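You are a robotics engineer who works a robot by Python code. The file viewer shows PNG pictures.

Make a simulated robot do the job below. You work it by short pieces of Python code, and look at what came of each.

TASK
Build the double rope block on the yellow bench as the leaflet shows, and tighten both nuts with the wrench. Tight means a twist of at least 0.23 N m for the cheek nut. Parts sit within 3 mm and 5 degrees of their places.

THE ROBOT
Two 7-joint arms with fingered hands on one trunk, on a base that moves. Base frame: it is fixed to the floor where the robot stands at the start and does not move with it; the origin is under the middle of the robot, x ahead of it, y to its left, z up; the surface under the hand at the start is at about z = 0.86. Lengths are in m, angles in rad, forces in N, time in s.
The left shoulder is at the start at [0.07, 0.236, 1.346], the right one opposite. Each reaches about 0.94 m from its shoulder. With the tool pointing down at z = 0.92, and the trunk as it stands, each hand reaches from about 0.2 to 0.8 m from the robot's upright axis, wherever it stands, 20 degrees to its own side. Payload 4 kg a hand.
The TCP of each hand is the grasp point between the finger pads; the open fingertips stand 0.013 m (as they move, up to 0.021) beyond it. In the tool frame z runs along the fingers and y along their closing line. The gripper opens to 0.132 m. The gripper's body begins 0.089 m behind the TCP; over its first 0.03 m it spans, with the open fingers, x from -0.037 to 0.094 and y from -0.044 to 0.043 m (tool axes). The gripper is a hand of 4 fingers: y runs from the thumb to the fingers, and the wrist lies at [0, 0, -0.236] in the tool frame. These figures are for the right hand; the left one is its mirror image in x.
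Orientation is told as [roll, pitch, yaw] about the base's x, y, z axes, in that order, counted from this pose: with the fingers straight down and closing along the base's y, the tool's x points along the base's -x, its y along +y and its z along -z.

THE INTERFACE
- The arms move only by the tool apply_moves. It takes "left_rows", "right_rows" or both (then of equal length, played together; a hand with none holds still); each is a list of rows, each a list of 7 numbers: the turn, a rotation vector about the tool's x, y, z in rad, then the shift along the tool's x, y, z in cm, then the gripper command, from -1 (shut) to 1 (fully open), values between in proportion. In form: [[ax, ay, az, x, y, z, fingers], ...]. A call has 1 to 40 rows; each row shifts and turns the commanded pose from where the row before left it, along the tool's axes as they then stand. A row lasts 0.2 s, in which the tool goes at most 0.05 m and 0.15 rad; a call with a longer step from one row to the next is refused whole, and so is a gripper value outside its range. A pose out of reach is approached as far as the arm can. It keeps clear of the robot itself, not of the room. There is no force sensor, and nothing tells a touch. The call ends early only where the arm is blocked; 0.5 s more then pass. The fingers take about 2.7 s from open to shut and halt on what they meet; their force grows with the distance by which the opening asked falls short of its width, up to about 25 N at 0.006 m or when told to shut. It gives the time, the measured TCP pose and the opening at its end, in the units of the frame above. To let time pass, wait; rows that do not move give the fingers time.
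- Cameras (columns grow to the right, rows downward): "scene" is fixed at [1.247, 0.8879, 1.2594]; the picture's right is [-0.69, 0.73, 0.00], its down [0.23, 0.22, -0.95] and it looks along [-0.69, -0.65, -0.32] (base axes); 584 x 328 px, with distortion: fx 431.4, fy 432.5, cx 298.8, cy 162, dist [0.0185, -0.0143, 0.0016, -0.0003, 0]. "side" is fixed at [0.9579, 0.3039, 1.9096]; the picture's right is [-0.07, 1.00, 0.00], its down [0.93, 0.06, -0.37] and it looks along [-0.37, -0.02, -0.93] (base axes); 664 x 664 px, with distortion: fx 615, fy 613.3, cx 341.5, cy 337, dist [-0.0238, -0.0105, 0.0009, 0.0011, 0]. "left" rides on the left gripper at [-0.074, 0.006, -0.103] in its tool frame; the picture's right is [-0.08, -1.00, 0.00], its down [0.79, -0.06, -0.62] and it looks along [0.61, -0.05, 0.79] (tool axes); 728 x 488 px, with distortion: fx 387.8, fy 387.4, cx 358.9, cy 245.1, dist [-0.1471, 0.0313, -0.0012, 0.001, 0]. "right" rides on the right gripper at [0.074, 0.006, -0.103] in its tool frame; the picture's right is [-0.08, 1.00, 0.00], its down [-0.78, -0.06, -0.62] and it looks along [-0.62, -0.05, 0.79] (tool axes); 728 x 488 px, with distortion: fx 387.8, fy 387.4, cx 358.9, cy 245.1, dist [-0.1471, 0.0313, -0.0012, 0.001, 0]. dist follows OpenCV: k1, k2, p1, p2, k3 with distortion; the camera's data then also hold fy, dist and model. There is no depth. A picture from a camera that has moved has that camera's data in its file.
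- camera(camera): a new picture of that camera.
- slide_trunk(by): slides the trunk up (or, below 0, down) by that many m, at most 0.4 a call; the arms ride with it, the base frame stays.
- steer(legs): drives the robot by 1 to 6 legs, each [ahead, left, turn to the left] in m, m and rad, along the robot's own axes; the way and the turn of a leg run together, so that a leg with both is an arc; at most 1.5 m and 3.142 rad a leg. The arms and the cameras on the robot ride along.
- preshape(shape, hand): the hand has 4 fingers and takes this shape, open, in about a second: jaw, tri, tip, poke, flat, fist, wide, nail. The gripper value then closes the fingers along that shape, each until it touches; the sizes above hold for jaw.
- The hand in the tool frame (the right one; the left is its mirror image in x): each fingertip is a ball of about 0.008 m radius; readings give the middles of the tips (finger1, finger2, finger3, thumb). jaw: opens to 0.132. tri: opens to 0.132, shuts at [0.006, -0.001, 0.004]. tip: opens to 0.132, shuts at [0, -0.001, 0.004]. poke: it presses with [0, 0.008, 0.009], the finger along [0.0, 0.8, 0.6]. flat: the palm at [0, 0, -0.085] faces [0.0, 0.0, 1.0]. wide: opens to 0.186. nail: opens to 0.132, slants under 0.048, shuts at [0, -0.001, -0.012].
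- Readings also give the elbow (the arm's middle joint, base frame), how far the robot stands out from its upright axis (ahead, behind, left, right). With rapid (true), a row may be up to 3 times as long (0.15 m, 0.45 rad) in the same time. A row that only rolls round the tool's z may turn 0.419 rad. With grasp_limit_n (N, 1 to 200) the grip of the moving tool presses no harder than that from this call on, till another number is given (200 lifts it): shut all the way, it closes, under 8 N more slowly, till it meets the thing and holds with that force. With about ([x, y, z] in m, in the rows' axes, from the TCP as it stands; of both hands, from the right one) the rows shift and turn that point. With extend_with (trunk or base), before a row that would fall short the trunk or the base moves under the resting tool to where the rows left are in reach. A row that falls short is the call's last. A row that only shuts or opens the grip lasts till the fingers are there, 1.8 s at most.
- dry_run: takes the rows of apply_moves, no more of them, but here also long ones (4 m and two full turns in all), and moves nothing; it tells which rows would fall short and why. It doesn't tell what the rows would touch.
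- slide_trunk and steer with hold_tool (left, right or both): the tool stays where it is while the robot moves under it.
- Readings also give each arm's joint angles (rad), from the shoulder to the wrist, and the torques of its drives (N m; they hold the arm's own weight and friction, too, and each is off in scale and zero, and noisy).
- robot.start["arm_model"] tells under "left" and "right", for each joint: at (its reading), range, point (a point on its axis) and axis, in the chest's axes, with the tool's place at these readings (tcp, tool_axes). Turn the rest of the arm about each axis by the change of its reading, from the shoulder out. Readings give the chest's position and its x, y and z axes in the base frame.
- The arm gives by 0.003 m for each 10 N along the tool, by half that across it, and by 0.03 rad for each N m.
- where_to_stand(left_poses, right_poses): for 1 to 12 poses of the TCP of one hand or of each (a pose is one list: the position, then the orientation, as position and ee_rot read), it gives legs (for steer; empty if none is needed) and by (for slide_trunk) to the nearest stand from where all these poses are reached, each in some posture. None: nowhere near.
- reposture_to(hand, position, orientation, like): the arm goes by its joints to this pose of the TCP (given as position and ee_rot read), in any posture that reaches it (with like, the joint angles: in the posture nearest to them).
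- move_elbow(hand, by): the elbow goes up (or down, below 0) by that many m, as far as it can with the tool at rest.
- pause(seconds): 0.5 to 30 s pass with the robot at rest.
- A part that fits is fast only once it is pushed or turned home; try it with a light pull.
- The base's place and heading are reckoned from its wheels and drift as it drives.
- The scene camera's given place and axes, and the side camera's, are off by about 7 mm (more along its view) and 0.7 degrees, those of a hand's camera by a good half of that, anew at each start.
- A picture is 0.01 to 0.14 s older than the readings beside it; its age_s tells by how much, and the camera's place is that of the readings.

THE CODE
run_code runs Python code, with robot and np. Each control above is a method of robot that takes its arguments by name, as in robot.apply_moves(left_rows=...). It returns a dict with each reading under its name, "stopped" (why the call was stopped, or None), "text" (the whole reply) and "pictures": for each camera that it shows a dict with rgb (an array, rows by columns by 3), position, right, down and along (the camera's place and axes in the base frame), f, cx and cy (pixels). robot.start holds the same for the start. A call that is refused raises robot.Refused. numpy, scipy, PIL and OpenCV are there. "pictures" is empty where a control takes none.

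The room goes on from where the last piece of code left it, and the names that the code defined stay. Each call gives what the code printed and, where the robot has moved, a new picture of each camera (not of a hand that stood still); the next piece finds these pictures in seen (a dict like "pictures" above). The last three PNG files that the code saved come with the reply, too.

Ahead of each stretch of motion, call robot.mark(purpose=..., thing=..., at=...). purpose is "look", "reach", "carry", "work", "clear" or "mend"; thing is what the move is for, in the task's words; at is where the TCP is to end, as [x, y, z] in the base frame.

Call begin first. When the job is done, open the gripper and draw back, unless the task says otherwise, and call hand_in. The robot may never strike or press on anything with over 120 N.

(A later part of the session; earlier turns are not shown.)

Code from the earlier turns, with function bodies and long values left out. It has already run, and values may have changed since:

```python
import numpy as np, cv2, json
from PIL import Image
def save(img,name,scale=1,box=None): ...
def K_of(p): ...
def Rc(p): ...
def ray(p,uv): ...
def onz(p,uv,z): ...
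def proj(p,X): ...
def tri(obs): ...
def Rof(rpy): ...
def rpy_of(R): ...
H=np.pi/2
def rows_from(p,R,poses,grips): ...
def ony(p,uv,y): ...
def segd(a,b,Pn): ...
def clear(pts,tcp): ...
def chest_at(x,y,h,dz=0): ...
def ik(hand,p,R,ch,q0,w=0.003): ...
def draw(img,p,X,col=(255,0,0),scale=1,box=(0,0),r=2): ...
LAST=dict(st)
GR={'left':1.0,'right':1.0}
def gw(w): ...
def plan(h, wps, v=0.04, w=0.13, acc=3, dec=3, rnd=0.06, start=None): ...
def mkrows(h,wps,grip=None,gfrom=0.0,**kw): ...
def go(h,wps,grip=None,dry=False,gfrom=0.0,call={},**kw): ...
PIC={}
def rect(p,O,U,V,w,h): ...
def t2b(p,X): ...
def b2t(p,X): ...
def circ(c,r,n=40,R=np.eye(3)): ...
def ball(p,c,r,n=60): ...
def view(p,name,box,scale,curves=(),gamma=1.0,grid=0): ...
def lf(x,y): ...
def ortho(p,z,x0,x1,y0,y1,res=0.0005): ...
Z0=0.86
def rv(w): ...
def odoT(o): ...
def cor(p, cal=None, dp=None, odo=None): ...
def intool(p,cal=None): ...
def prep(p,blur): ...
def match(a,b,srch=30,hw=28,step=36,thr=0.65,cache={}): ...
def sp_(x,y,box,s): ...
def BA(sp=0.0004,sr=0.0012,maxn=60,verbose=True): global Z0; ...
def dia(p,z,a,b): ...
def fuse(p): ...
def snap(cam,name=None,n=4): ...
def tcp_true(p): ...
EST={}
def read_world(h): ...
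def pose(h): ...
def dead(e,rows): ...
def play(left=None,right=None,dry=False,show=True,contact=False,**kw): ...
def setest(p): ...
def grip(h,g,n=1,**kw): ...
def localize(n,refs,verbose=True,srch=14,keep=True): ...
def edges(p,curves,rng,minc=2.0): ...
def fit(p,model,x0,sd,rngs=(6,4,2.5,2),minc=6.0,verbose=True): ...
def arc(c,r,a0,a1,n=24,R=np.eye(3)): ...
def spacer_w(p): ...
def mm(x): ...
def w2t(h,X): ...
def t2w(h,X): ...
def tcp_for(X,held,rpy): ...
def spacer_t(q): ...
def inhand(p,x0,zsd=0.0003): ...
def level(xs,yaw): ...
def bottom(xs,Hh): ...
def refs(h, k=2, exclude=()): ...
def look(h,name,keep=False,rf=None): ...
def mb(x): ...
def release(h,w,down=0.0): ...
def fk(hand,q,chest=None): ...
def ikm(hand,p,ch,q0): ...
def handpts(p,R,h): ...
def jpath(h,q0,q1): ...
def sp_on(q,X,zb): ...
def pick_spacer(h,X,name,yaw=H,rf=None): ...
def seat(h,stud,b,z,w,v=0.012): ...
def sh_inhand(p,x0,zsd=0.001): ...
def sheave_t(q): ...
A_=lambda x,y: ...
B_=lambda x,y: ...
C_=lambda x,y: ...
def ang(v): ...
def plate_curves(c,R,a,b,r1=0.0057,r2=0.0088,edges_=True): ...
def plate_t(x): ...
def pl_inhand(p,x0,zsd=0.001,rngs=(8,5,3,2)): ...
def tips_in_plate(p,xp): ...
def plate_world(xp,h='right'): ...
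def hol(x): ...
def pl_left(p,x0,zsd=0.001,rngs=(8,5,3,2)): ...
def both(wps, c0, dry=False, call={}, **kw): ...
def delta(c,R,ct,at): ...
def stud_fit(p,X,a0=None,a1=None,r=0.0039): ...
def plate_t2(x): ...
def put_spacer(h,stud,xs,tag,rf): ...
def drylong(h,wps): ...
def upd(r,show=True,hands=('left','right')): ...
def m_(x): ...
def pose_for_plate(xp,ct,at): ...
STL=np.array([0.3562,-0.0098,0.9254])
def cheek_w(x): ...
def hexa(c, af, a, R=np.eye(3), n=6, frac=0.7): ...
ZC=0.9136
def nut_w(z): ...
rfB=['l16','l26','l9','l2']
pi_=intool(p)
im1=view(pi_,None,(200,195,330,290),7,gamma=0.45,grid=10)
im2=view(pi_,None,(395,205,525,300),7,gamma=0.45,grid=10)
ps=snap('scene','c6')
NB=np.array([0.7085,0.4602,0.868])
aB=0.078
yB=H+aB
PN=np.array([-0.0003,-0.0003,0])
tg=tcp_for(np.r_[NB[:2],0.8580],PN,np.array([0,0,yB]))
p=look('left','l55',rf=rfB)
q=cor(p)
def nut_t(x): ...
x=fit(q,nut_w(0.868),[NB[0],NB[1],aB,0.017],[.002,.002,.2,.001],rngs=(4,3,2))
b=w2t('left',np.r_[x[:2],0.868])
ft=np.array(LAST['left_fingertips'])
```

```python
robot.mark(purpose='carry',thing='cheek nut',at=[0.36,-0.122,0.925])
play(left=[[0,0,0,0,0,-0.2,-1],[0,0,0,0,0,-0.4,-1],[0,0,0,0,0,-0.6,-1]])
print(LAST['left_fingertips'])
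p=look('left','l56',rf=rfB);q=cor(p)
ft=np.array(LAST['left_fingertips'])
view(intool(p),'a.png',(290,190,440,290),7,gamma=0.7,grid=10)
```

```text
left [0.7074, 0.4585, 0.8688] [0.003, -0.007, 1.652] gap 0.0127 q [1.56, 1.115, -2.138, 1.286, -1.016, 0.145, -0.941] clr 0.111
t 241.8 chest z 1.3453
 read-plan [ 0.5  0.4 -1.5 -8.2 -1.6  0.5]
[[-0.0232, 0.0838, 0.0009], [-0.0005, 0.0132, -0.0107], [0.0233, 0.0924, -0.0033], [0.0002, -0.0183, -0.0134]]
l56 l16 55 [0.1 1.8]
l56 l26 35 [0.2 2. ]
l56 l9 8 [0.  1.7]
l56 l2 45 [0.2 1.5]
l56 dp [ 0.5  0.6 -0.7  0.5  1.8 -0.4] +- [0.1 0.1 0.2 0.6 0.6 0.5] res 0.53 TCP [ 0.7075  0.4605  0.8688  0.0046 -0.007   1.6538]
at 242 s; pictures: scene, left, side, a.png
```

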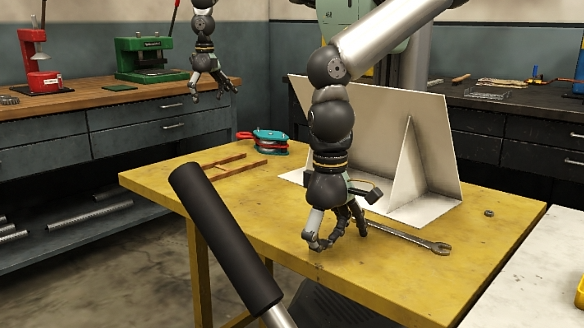

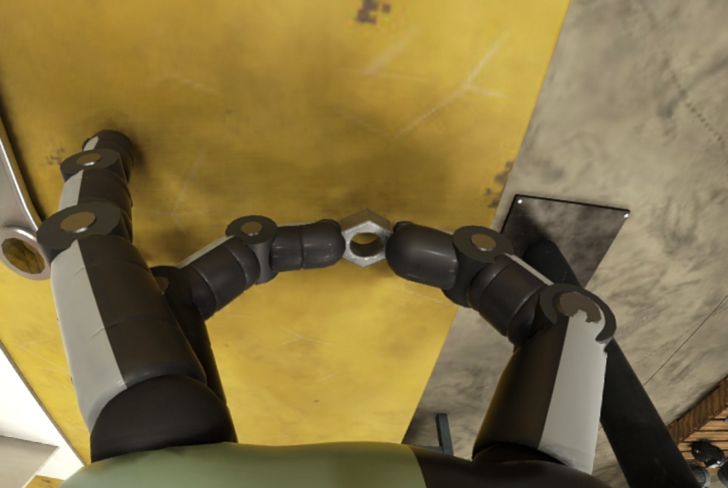

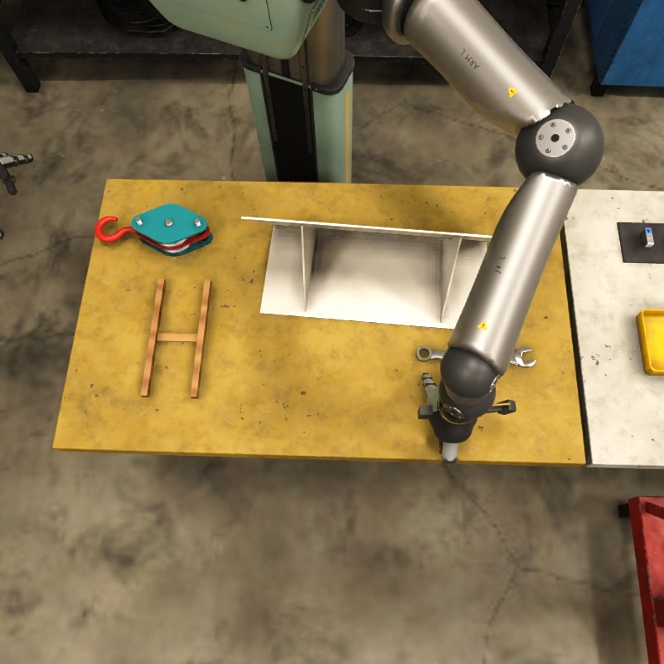

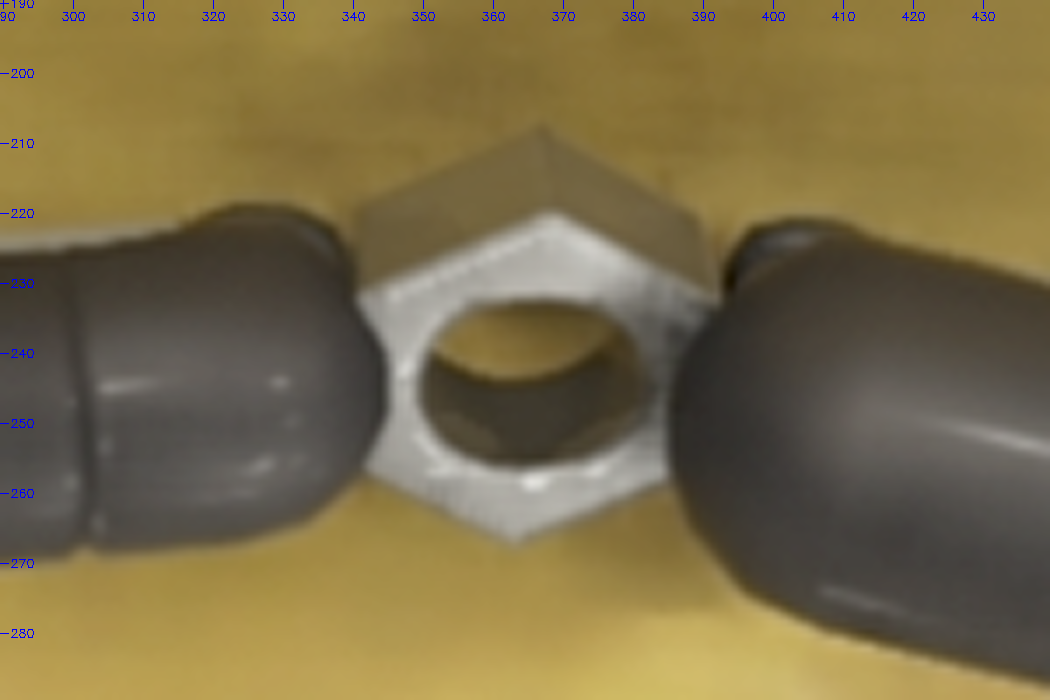

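```python
NT=0.008
def Rn(x): return rv(np.r_[x[3:5],0])@rv([0,0,x[5]])
def nut_t(x):
    # tool frame; x[:3] = centre of top face; flats normal to y when x[5]=0 ; +z is down
    R=Rn(x);c=np.array(x[:3]);hx=hexa(c,0.0168,np.pi/2,R,n=8);hb=hexa(c+R[:,2]*NT,0.0168,np.pi/2,R,n=8)
    return [hx[1],hx[2],hx[4],hx[5],hb[1],hb[2],circ(c,0.0052,28,R),arc(c+R[:,2]*NT,0.0052,-0.8,0.8,10,R)]
pi_=intool(p)
xn=fit(pi_,nut_t,[0.001,-0.0026,-0.0097,0,0,0],[.002,.002,.0005,.1,.1,.1],rngs=(4,3,2,1.5),minc=3)
view(pi_,'a.png',(290,190,440,290),7,gamma=0.7,curves=nut_t(xn))
e=EST['left'].copy()
go('left',[np.r_[e[:2],0.90,0,0,e[5]]],v=0.01,acc=1,dec=1)
print(LAST['left_fingertips'])
p=snap('left','l57');pi_=intool(p)
xn2=fit(pi_,nut_t,xn,[.002,.002,.0005,.1,.1,.1],rngs=(4,3,2,1.5),minc=3)
```

```text
fit [ 0.0009 -0.0022 -0.0097 -0.0823  0.0509  0.01  ] +- [0.0002 0.0001 0.0003 0.0121 0.0068 0.0168] n 77 res px 0.28
left [0.7076, 0.4587, 0.8994] [-0.002, 0.0, 1.654] gap 0.0127 q [1.63, 1.161, -2.117, 1.337, -1.089, 0.131, -0.951] clr 0.125
t 243.1 chest z 1.3453
 read-plan [-0.3 -0.1 -0.6 -2.   0.   2.9]
[[-0.0231, 0.0831, 0.0014], [-0.0005, 0.0132, -0.0107], [0.0233, 0.0924, -0.0033], [0.0002, -0.0183, -0.0134]]
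fit [-0.0007 -0.002  -0.0121 -0.0701  0.0456  0.0083] +- [0.0003 0.0001 0.0004 0.0118 0.0067 0.0157] n 73 res px 0.21
at 243 s; pictures: scene, left, side, a.png
```

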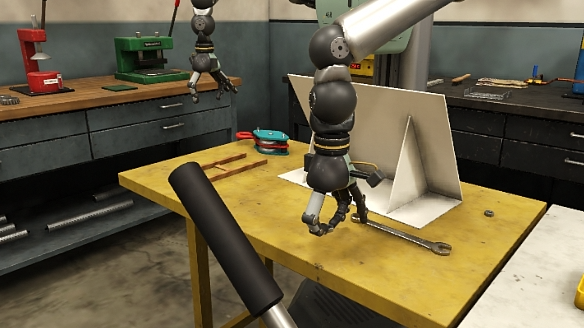

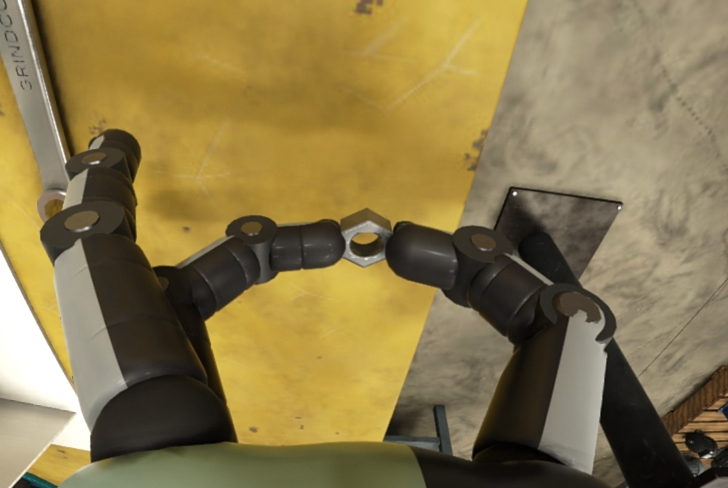

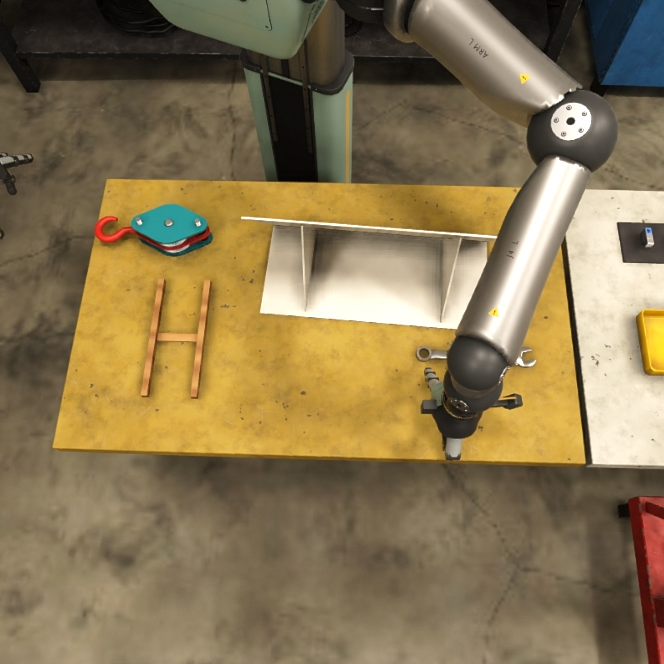

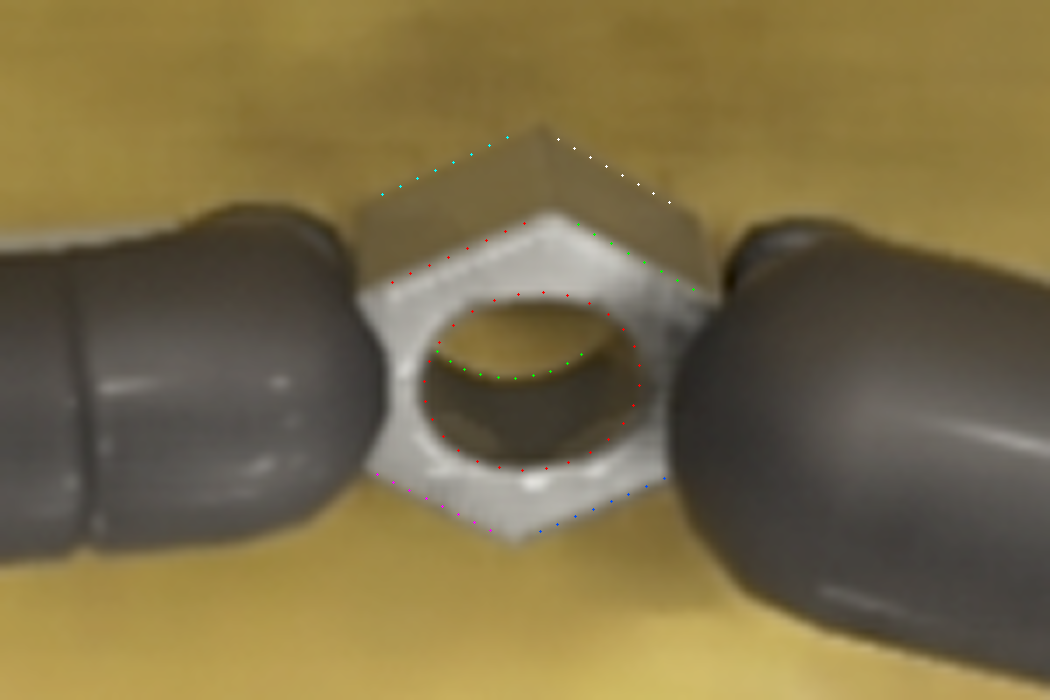

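```python
def nut_g(c,R,af,T,rb,rb2=None):
    hx=hexa(c,af,np.pi/2,R,n=8);hb=hexa(c+R[:,2]*T,af,np.pi/2,R,n=8)
    return [hx[1],hx[2],hx[4],hx[5],hb[1],hb[2],circ(c,rb,28,R),arc(c+R[:,2]*T,rb2 or rb,-0.8,0.8,10,R)]
for n in ['l54','l55']:
    pp=PIC[n];o,Rt=tcp_true(pp)
    dn=Rt.T@np.array([0,0,-1.]);tl=np.r_[-dn[1],dn[0],0];zb=(o[2]-Z0)
    def m(x):
        R=rv(tl)@rv([0,0,x[2]]);return nut_g(np.r_[x[:2],zb-x[4]],R,x[3],x[4],x[5],x[6])
    xx=fit(intool(pp),m,[0.0005,-0.0015,0,0.0168,0.008,0.005,0.005],[.002,.002,.1,.001,.001,.001,.001],rngs=(4,3,2,1.5),minc=3);print(n,tl,zb)
    if n=='l54': X54=xx;im0=view(intool(pp),None,(325,195,405,280),7,gamma=0.7,curves=m(xx))
AF,NT,RB,RB2=X54[3:]
def nut_t(x): return nut_g(np.array(x[:3]),Rn(x),AF,NT,RB,RB2)
ims=[im0]
for n in ['l54','l55','l56','l57']:
    xx=fit(intool(PIC[n]),nut_t,[0.001,-0.002,-0.0102,0,0,0],[.002,.002,.0003,.1,.1,.1],rngs=(4,3,2,1.5),minc=3)
    if n in('l55','l57'): ims.append(view(intool(PIC[n]),None,(325,195,405,280),7,gamma=0.7,curves=nut_t(xx)))
Image.fromarray(np.hstack(ims)).save('a.png')
```

```text
fit [ 0.0006 -0.0009  0.0104  0.0169  0.0075  0.0053  0.0053] +- [0.0001 0.0001 0.0159 0.0001 0.0001 0.0001 0.0001] n 80 res px 0.26
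l54 [0.005  0.0057 0.    ] -0.0025174978988142804
fit [ 0.0005 -0.002  -0.0348  0.0165  0.0084  0.0053  0.0061] +- [0.0001 0.0001 0.0182 0.0001 0.0002 0.0001 0.0002] n 76 res px 0.29
l55 [0.0112 0.0054 0.    ] -0.002031417354965148
fit [ 0.0005 -0.0009 -0.0102 -0.0091  0.0067  0.0212] +- [0.0002 0.0001 0.0003 0.0119 0.0065 0.0162] n 79 res px 0.22
fit [-0.0005 -0.002  -0.0116 -0.0733  0.0059  0.0188] +- [0.0004 0.0001 0.0005 0.0136 0.0077 0.0208] n 77 res px 0.27
fit [ 0.0002 -0.002  -0.0106 -0.0776  0.0186  0.0069] +- [0.0003 0.0001 0.0004 0.0114 0.0073 0.0162] n 82 res px 0.32
fit [ 0.0003 -0.002  -0.0104 -0.0904  0.0134  0.014 ] +- [0.0002 0.0001 0.0003 0.0126 0.0079 0.019 ] n 71 res px 0.31
at 243 s; pictures: a.png
```

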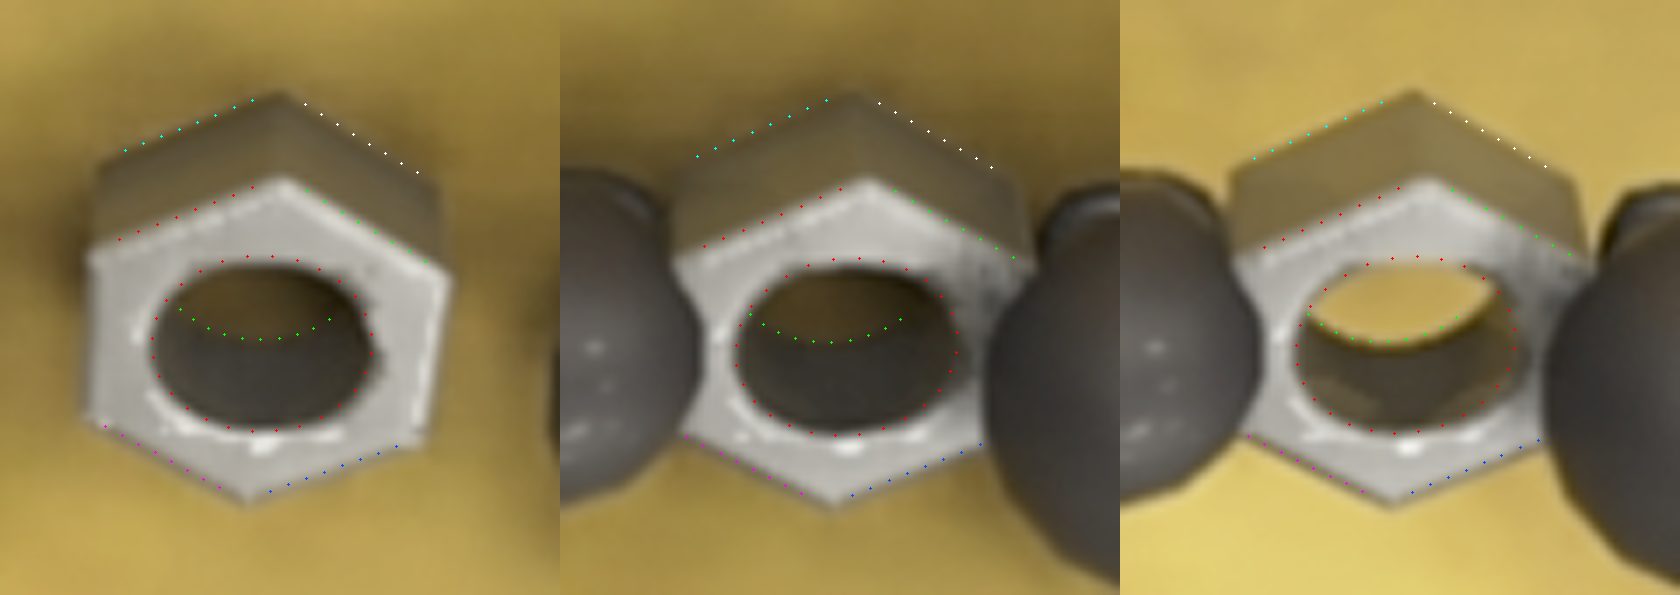

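```python
xn=np.array([0.0003,-0.002,-0.0104,-0.083,0.015,0.01])
def nut_bot(x): return np.array(x[:3])+Rn(x)[:,2]*NT
def lev(x,yaw): return np.array([x[3],-x[4],yaw])
rp=lev(xn,2.3);print((Rof(rp)@Rn(xn))[:,2])
tg=tcp_for(STL+[0,0,0.022],nut_bot(xn),rp);print(tg)
wps=[np.r_[0.70,0.38,0.95,0,0,H+0.08],np.r_[0.665,-0.04,0.98,-0.04,0,H+0.05],np.r_[0.42,-0.04,0.975,rp[0],rp[1],2.0],tg+[0,0,0.012,0,0,0],tg]
r=go('left',wps,v=0.04,rnd=0.08,dry=True)
drylong('left',wps+[tcp_for(STL,nut_bot(xn),lev(xn,y)) for y in(2.3,1.2,0,-1,-2.1)])
```

```text
[-0.  0. -1.]
[ 0.3551 -0.0102  0.9444 -0.083  -0.015   2.3   ]
24 every row is in reach
left fingertips at the last pose, as now bent (base frame): [[0.276, -0.048, 0.937], [0.343, -0.02, 0.954], [0.3, -0.089, 0.939], [0.366, 0.0, 0.959]]
every row is in reach
left fingertips at the last pose, as now bent (base frame): [[0.415, -0.073, 0.915], [0.367, -0.018, 0.932], [0.446, -0.038, 0.918], [0.341, -0.002, 0.937]]
at 243 s; pictures: scene, side
```

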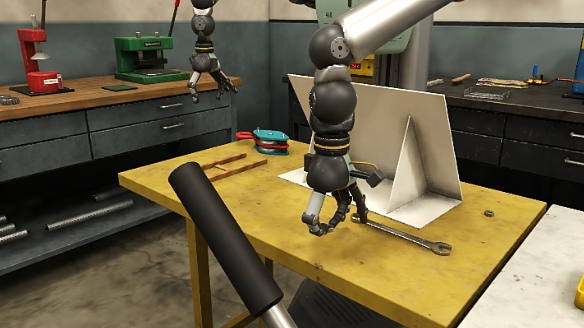

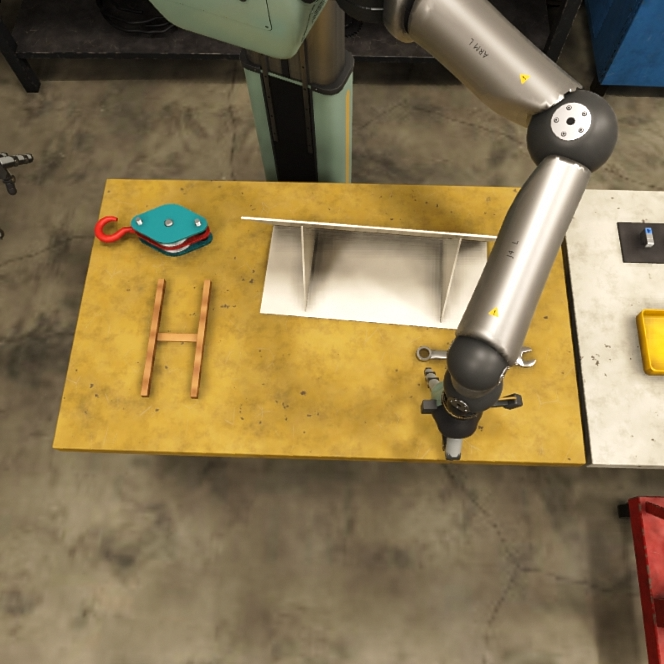

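```python
robot.mark(purpose='carry',thing='cheek nut',at=[0.355,-0.010,0.9225])
go('left',wps,v=0.04,rnd=0.08)
rf=['l34','l6','l28','l52']
p=look('left','l58',rf=rf);q=cor(p);pi_=intool(p)
xn=fit(pi_,nut_t,[0.0003,-0.002,-0.0104,-0.08,0.015,0.01],[.002,.002,.0002,.1,.1,.1],rngs=(4,3,2,1.5),minc=3)
print(t2w('left',nut_bot(xn)),STL,(Rof(EST['left'][3:])@Rn(xn))[:,2])
view(q,'a.png',(270,130,450,290),6,gamma=0.7,curves=[circ(STL,0.0043),circ(np.r_[STL[:2],ZC],0.0057)])
```

```text
left [0.3537, -0.0111, 0.9429] [-0.08, -0.016, 2.294] gap 0.0117 q [1.693, -0.028, -1.981, 2.103, -1.232, -0.084, 1.578] clr 0.09
t 249.1 chest z 1.3439
 read-plan [-0.5 -0.1 -1.5  3.  -1.  -3.4]
l58 l34 145 [-0.4 -1. ]
l58 l6 116 [-0.3 -0.9]
l58 l28 116 [-0.3 -0.9]
l58 l52 114 [-0.4 -0.9]
l58 dp [-0.3 -1.2 -0.3 -0.5 -0.1  0.7] +- [0.1 0.1 0.1 0.2 0.1 0.1] res 0.39 TCP [ 0.3546 -0.0112  0.9429 -0.0803 -0.0157  2.2972]
fit [ 0.0002 -0.0023 -0.0104 -0.1096 -0.0147  0.0333] +- [0.0001 0.0001 0.0002 0.0125 0.007  0.0179] n 60 res px 0.1
[ 0.3556 -0.0105  0.9459] [ 0.3562 -0.0098  0.9254] [-0.042   0.0032 -0.9991]
at 249 s; pictures: scene, left, side, a.png
```

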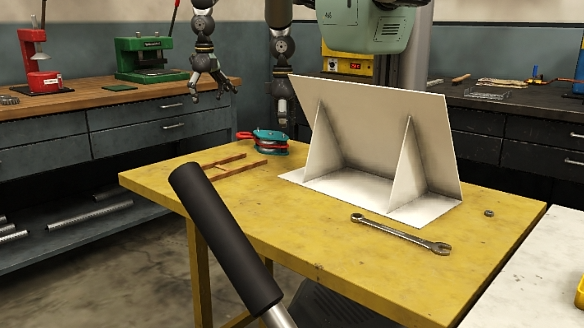

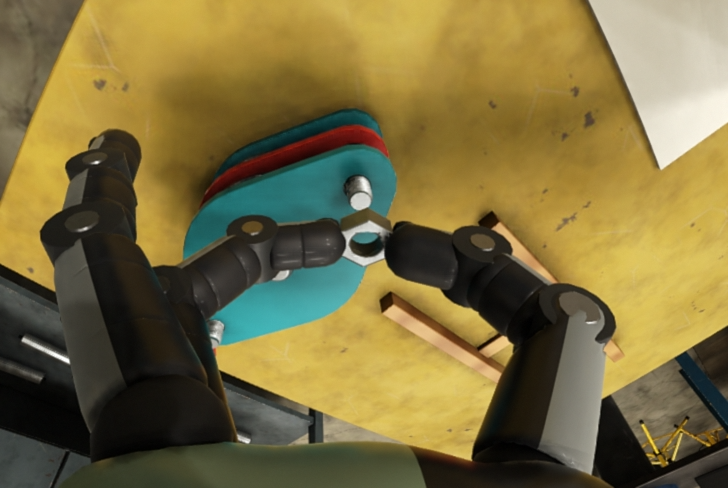

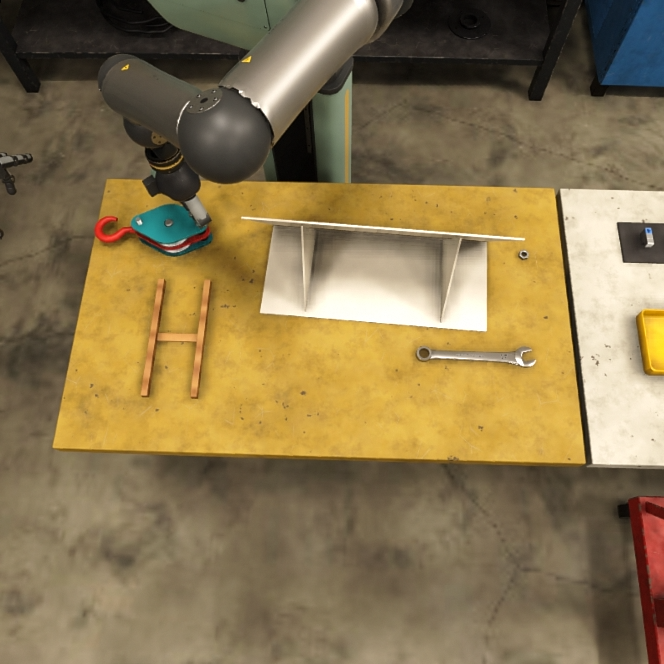

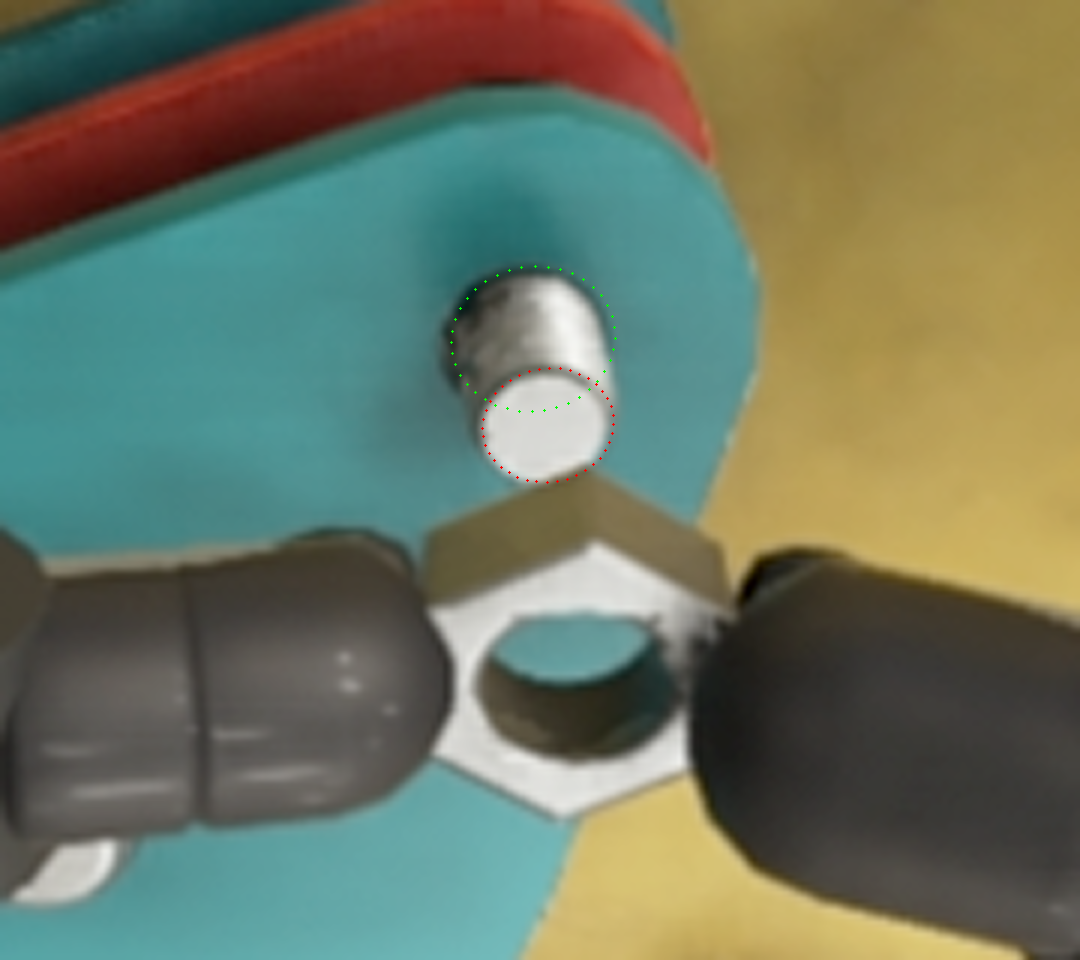

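```python
a=stud_fit(p,STL,r=0.004);S1=np.r_[a[:2],0.9254]
xn=np.array([0.0002,-0.0022,-0.0104,-0.095,0.003,0.02])
e=EST['left'].copy();rp=lev(xn,2.3);rp[:2]=0.5*(rp[:2]+e[3:5])
tg=tcp_for(S1+[0,0,0.003],nut_bot(xn),rp);print(tg,e);tg[:2]=e[:2]+0.75*(tg[:2]-e[:2])
go('left',[tg],v=0.008,acc=1,dec=2)
p=look('left','l59',rf=rf);q=cor(p);pi_=intool(p)
x_=fit(pi_,nut_t,xn,[.002,.002,.0002,.1,.1,.1],rngs=(3,2,1.5),minc=3)
print(t2w('left',nut_bot(x_)),t2w('left',nut_bot(xn)),S1,(Rof(EST['left'][3:])@Rn(x_))[:,2])
view(q,'a.png',(300,170,430,280),8,gamma=0.7,curves=[circ(S1,0.0041),circ(np.r_[S1[:2],ZC],0.0057)])
```

```text
fit [ 0.3561 -0.0102  0.004 ] +- [0.0001 0.0001 0.0001] n 31 res px 0.22
[ 0.3551 -0.0108  0.9254 -0.0876 -0.0094  2.3   ] [ 0.3546 -0.0112  0.9429 -0.0803 -0.0157  2.2972]
left [0.3549, -0.011, 0.9263] [-0.091, -0.01, 2.293] gap 0.0114 q [1.663, -0.042, -2.014, 2.08, -1.223, -0.126, 1.571] clr 0.089
t 250.2 chest z 1.3439
 read-plan [ 0.8  0.7  0.9 -3.4 -0.6 -4.4]
l59 l34 119 [ 0.5 -0.6]
l59 l6 91 [ 0.6 -0.6]
l59 l28 103 [ 0.6 -0.6]
l59 l52 83 [ 0.7 -0.6]
l59 dp [-0.  -0.5 -0.1 -0.7 -1.   0.7] +- [0.1 0.1 0.1 0.3 0.2 0.2] res 0.41 TCP [ 0.3554 -0.0104  0.9266 -0.0906 -0.0086  2.2972]
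fit [ 0.0003 -0.0026 -0.0104 -0.1155 -0.0068  0.0168] +- [0.0002 0.0001 0.0002 0.0126 0.0074 0.0189] n 64 res px 0.26
[ 0.3567 -0.0096  0.9296] [ 0.3565 -0.0098  0.9296] [ 0.3561 -0.0102  0.9254] [-0.0288 -0.0051 -0.9996]
at 250 s; pictures: scene, left, side, a.png
```

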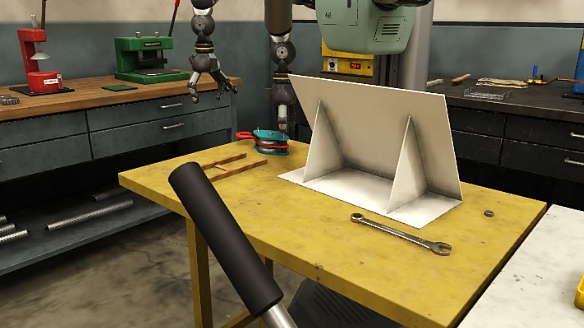

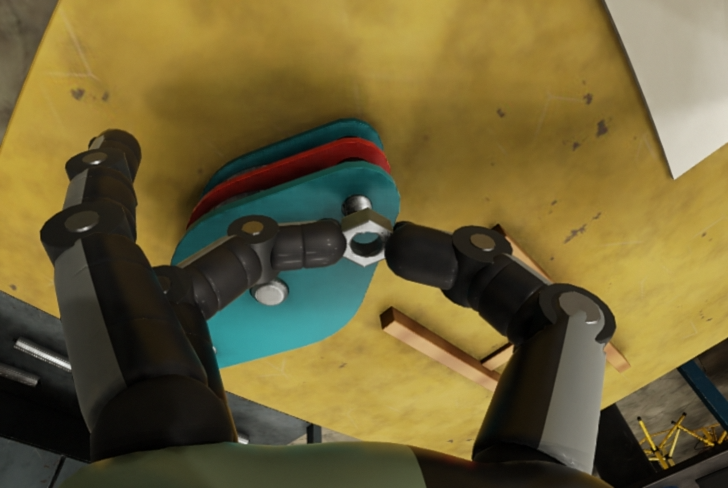

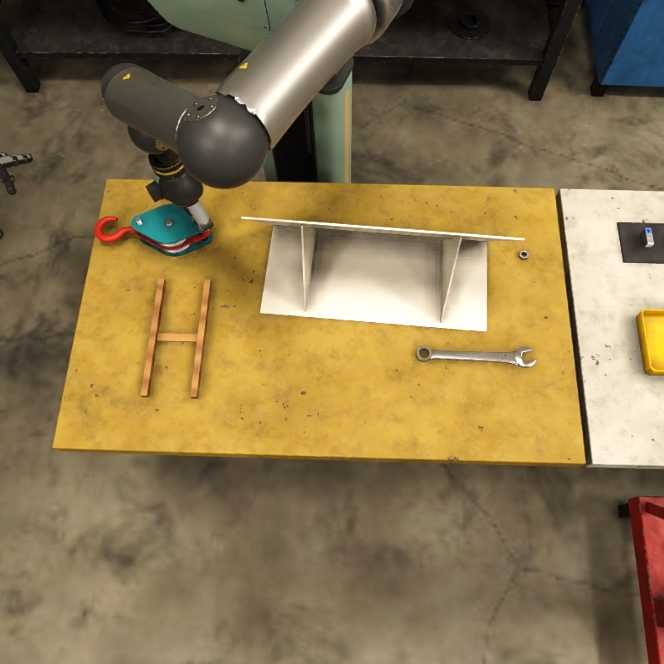

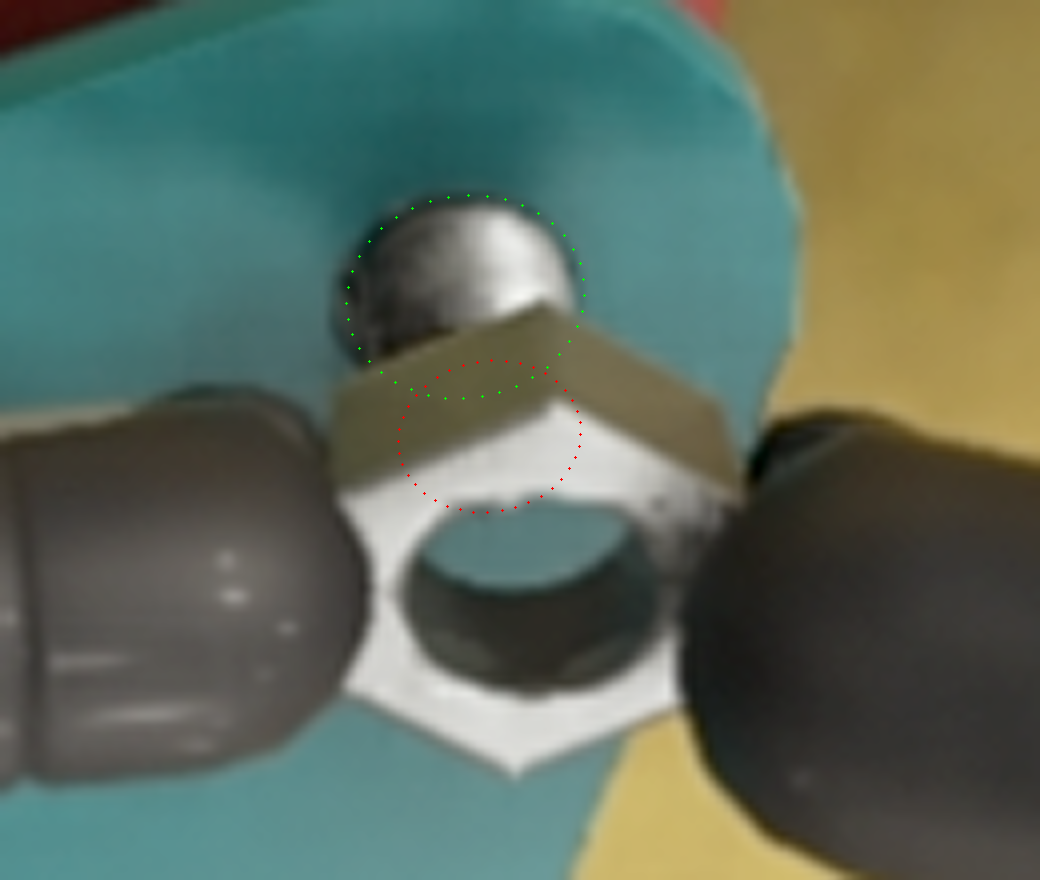

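```python
xn=np.array([0.0003,-0.0025,-0.0104,-0.108,-0.003,0.02])
e=EST['left'].copy();rp=e[3:].copy();rp[0]=-0.098;rp[1]=-0.003
tg=tcp_for(S1+[-0.0001,-0.0001,0.001],nut_bot(xn),rp);print(tg,e)
go('left',[tg,tg-[0,0,0.003,0,0,0]],v=0.002,acc=0,dec=1)
def nut_look(name,xn,rf=rf,box=(300,170,430,280),S=None):
    p=look('left',name,rf=rf);q=cor(p);pi_=intool(p)
    x_=fit(pi_,nut_t,xn,[.002,.002,.0002,.1,.1,.1],rngs=(3,2,1.5),minc=3)
    print('nut bottom',t2w('left',nut_bot(x_)),'axis',(Rof(EST['left'][3:])@Rn(x_))[:,2],LAST['left_fingertips'])
    view(q,'a.png',box,8,gamma=0.7,curves=[circ(S,0.0041),circ(np.r_[S[:2],ZC],0.0057)])
    return x_
x_=nut_look('l60',xn,S=S1)
```

```text
[ 0.3548 -0.011   0.9234 -0.098  -0.003   2.2972] [ 0.3554 -0.0104  0.9266 -0.0906 -0.0086  2.2972]
left [0.3546, -0.0104, 0.9215] [-0.1, -0.002, 2.295] gap 0.0114 q [1.651, -0.058, -2.026, 2.073, -1.227, -0.145, 1.583] clr 0.089
t 251.4 chest z 1.3439
 read-plan [ 0.6  1.4  1.1 -2.   1.   0.5]
l60 l34 125 [-1.4  0. ]
l60 l6 90 [-1.4  0.1]
l60 l28 98 [-1.5  0.3]
l60 l52 85 [-1.6  0.2]
l60 dp [-1.  -0.4 -0.6  0.3 -0.6  0.3] +- [0.1 0.1 0.1 0.2 0.1 0.2] res 0.45 TCP [ 0.354  -0.0102  0.9208 -0.1    -0.0014  2.2977]
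fit [ 0.0003 -0.0026 -0.0104 -0.0906  0.0222  0.0347] +- [0.0001 0.0001 0.0002 0.015  0.0087 0.0191] n 61 res px 0.2
nut bottom [ 0.3555 -0.0095  0.9239] axis [ 0.0208 -0.0092 -0.9997] [[-0.0231, 0.0831, 0.0014], [-0.0006, 0.0118, -0.0107], [0.0233, 0.0924, -0.0033], [0.0002, -0.0183, -0.0134]]
at 251 s; pictures: scene, left, side, a.png
```

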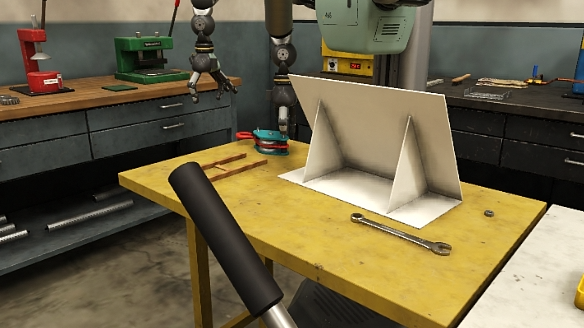

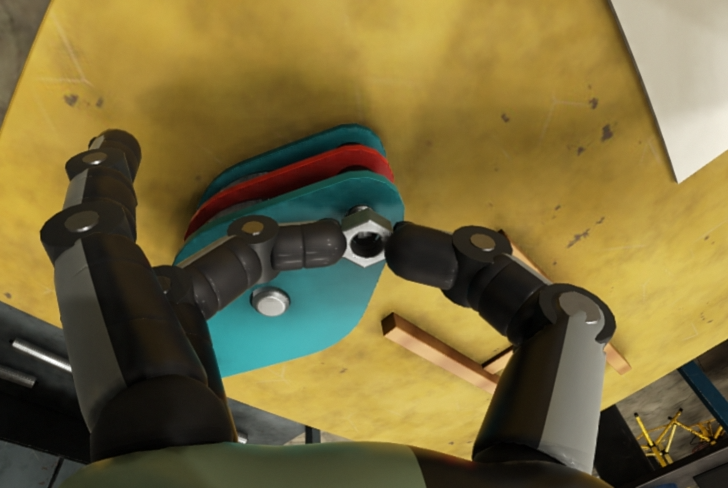

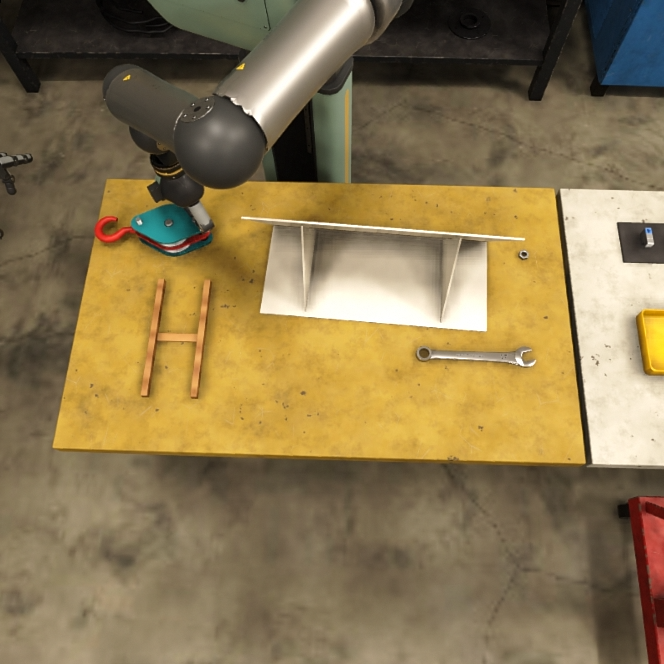

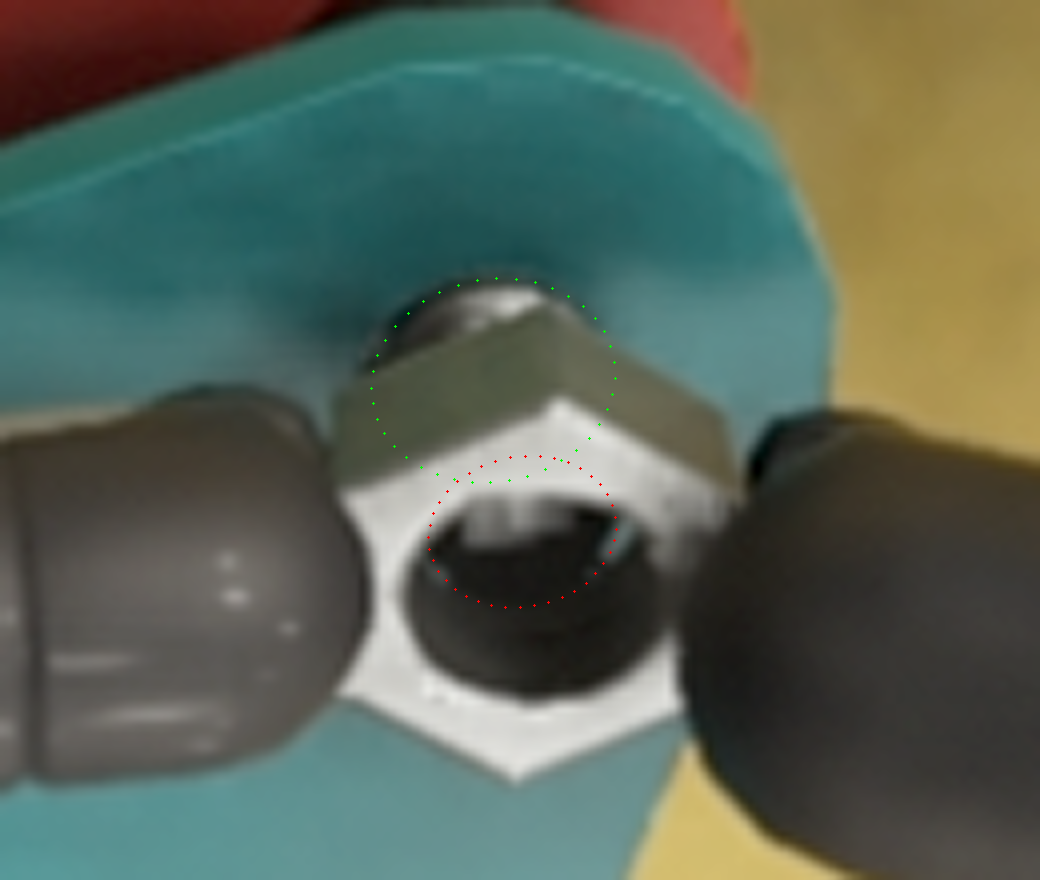

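```python
e=EST['left'].copy()
go('left',[e+[0.0004,-0.0005,-0.0025,0,0,0]],v=0.0015,acc=0,dec=0)
x_=nut_look('l61',xn,S=S1)
print(LAST['left_joint torques'])
```

```text
left [0.3544, -0.0105, 0.9206] [-0.1, -0.001, 2.295] gap 0.0119 q [1.649, -0.059, -2.028, 2.07, -1.225, -0.147, 1.58] clr 0.089
t 252.0 chest z 1.344
 read-plan [ 0.8  1.   2.3  0.   0.4 -0.1]
l61 l34 118 [-1.9 -1. ]
l61 l6 85 [-1.9 -0.9]
l61 l28 97 [-1.9 -0.7]
l61 l52 80 [-2.1 -0.8]
l61 dp [-1.2 -1.4 -0.8 -0.  -0.5 -0.2] +- [0.1 0.1 0.1 0.2 0.2 0.2] res 0.42 TCP [ 0.3541 -0.0105  0.92   -0.1005 -0.0008  2.2972]
fit [-0.     -0.0025 -0.0104 -0.0774 -0.0701  0.0018] +- [0.0002 0.0001 0.0002 0.0162 0.0095 0.0226] n 65 res px 0.24
nut bottom [ 0.3549 -0.009   0.9231] axis [-0.0299  0.0682 -0.9972] [[-0.0231, 0.0831, 0.0014], [-0.0006, 0.0118, -0.0107], [0.0233, 0.0924, -0.0033], [0.0001, -0.0171, -0.0129]]
[14.4, 1.59, 6.35, 0.84, -0.12, -0.33, -0.12]
at 252 s; pictures: scene, side, a.png
```

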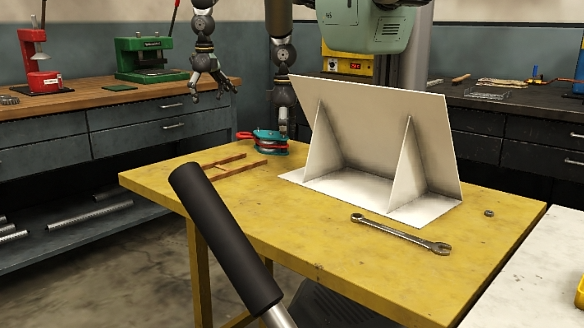

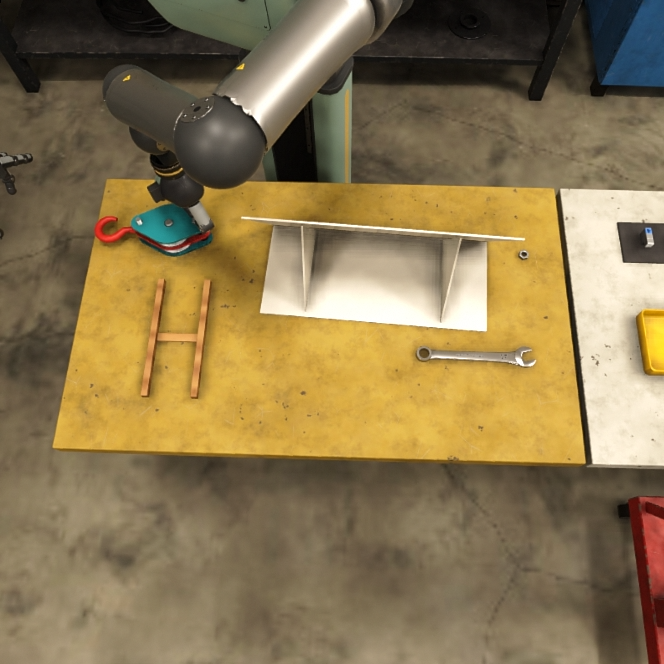

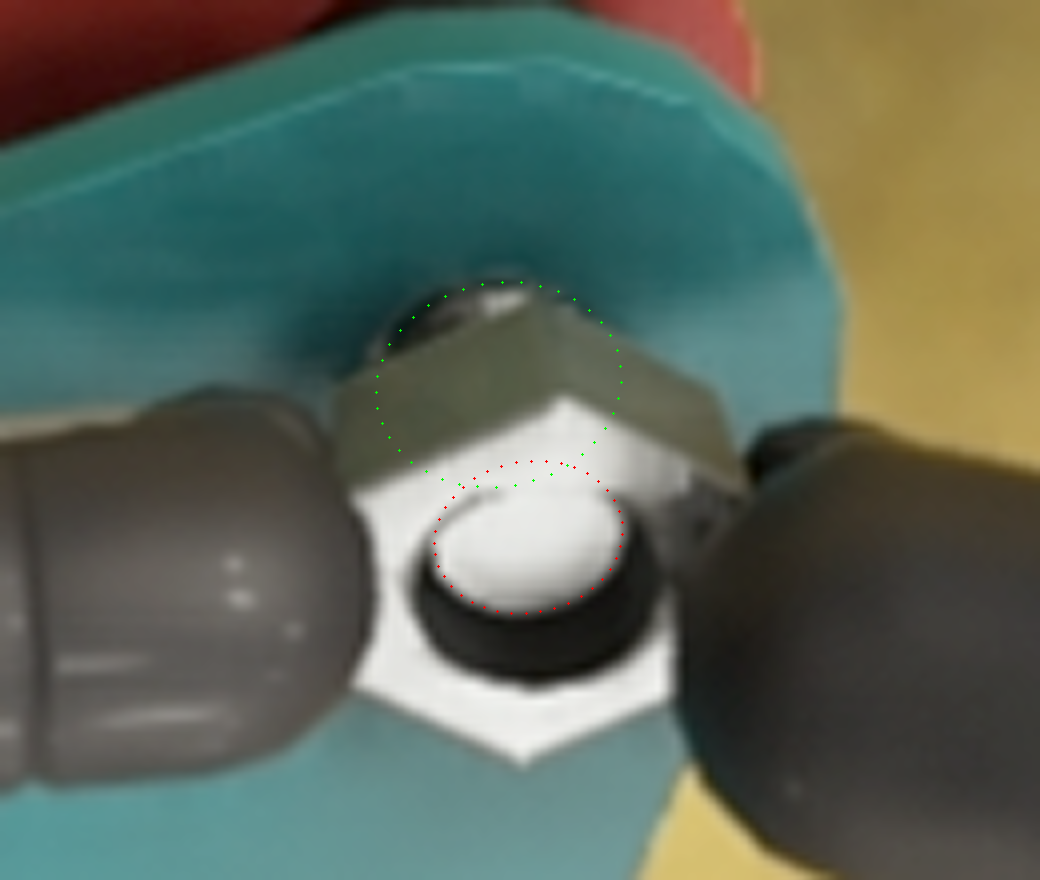

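```python
def screw_rows(h,axis_pt,dyaw,dz,step=0.14,g=None,shift=(0,0),acc=1,dec=1):
    # turn the tool about the world vertical through axis_pt, sinking by dz; shift is added on the way
    e=EST[h];p0,R0=e[:3],Rof(e[3:]);n=1
    while True:
        k=np.arange(n);sp=np.minimum(1,np.minimum((k+1)/(acc+1),(n-k)/(dec+1)))
        if sp.sum()*step>=abs(dyaw): break
        n+=1
    u=np.cumsum(sp)/sp.sum();c=np.r_[axis_pt[:2],p0[2]];ps=[]
    for s in u:
        Rz=rv([0,0,dyaw*s]);ps.append((c+Rz@(p0-c)+np.r_[shift,-dz]*s,Rz@R0))
    return rows_from(p0,R0,ps,[GR[h] if g is None else g]*n)
print(w2t('left',S1+[0,0,0.001]),nut_bot(x_),x_[:3])
robot.mark(purpose='work',thing='cheek nut',at=[0.356,-0.010,0.919])
ctr=0.5*(t2w('left',0.5*(nut_bot(x_)+x_[:3]))+S1);print(ctr)
rows=screw_rows('left',ctr,-1.57,0.0005,shift=0.7*(S1-ctr)[:2])
play(left=rows)
x_=nut_look('l62',xn,S=S1)
print(LAST['left_joint torques'])
```

```text
[ 0.0011 -0.0024 -0.0062] [-0.0006 -0.0019 -0.0029] [-0.     -0.0025 -0.0104]
[ 0.3556 -0.0097  0.9261]
left [0.3551, -0.0098, 0.9198] [-0.103, 0.0, 0.724] gap 0.0118 q [1.758, -0.026, -2.164, 2.183, -0.97, -0.274, 0.019] clr 0.086
t 255.0 chest z 1.3478
 read-plan [ 0.7 -0.5  0.3 -2.5  0.8 -0.6]
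l62 l34 72 [-0.1  1. ]
l62 l6 66 [-0.   0.9]
l62 l28 87 [-0.   1.3]
l62 l52 75 [-0.   1.3]
l62 dp [-0.1  0.6 -0.3  0.3  2.3  3.2] +- [0.1 0.1 0.1 0.3 0.3 0.2] res 0.5 TCP [ 0.3556 -0.0088  0.9196 -0.1012  0.0017  0.7296]
fit [-0.0005 -0.0021 -0.0106 -0.0841  0.0296 -0.0224] +- [0.0003 0.0001 0.0004 0.0155 0.0095 0.021 ] n 67 res px 0.3
nut bottom [ 0.3565 -0.0094  0.9228] axis [-0.012  -0.0336 -0.9994] [[-0.0231, 0.0831, 0.0014], [-0.0006, 0.0118, -0.0107], [0.0233, 0.0924, -0.0033], [0.0001, -0.0171, -0.0129]]
[14.48, 1.0, 6.16, 0.93, 0.54, -0.23, -0.06]
at 255 s; pictures: scene, left, side, a.png
```

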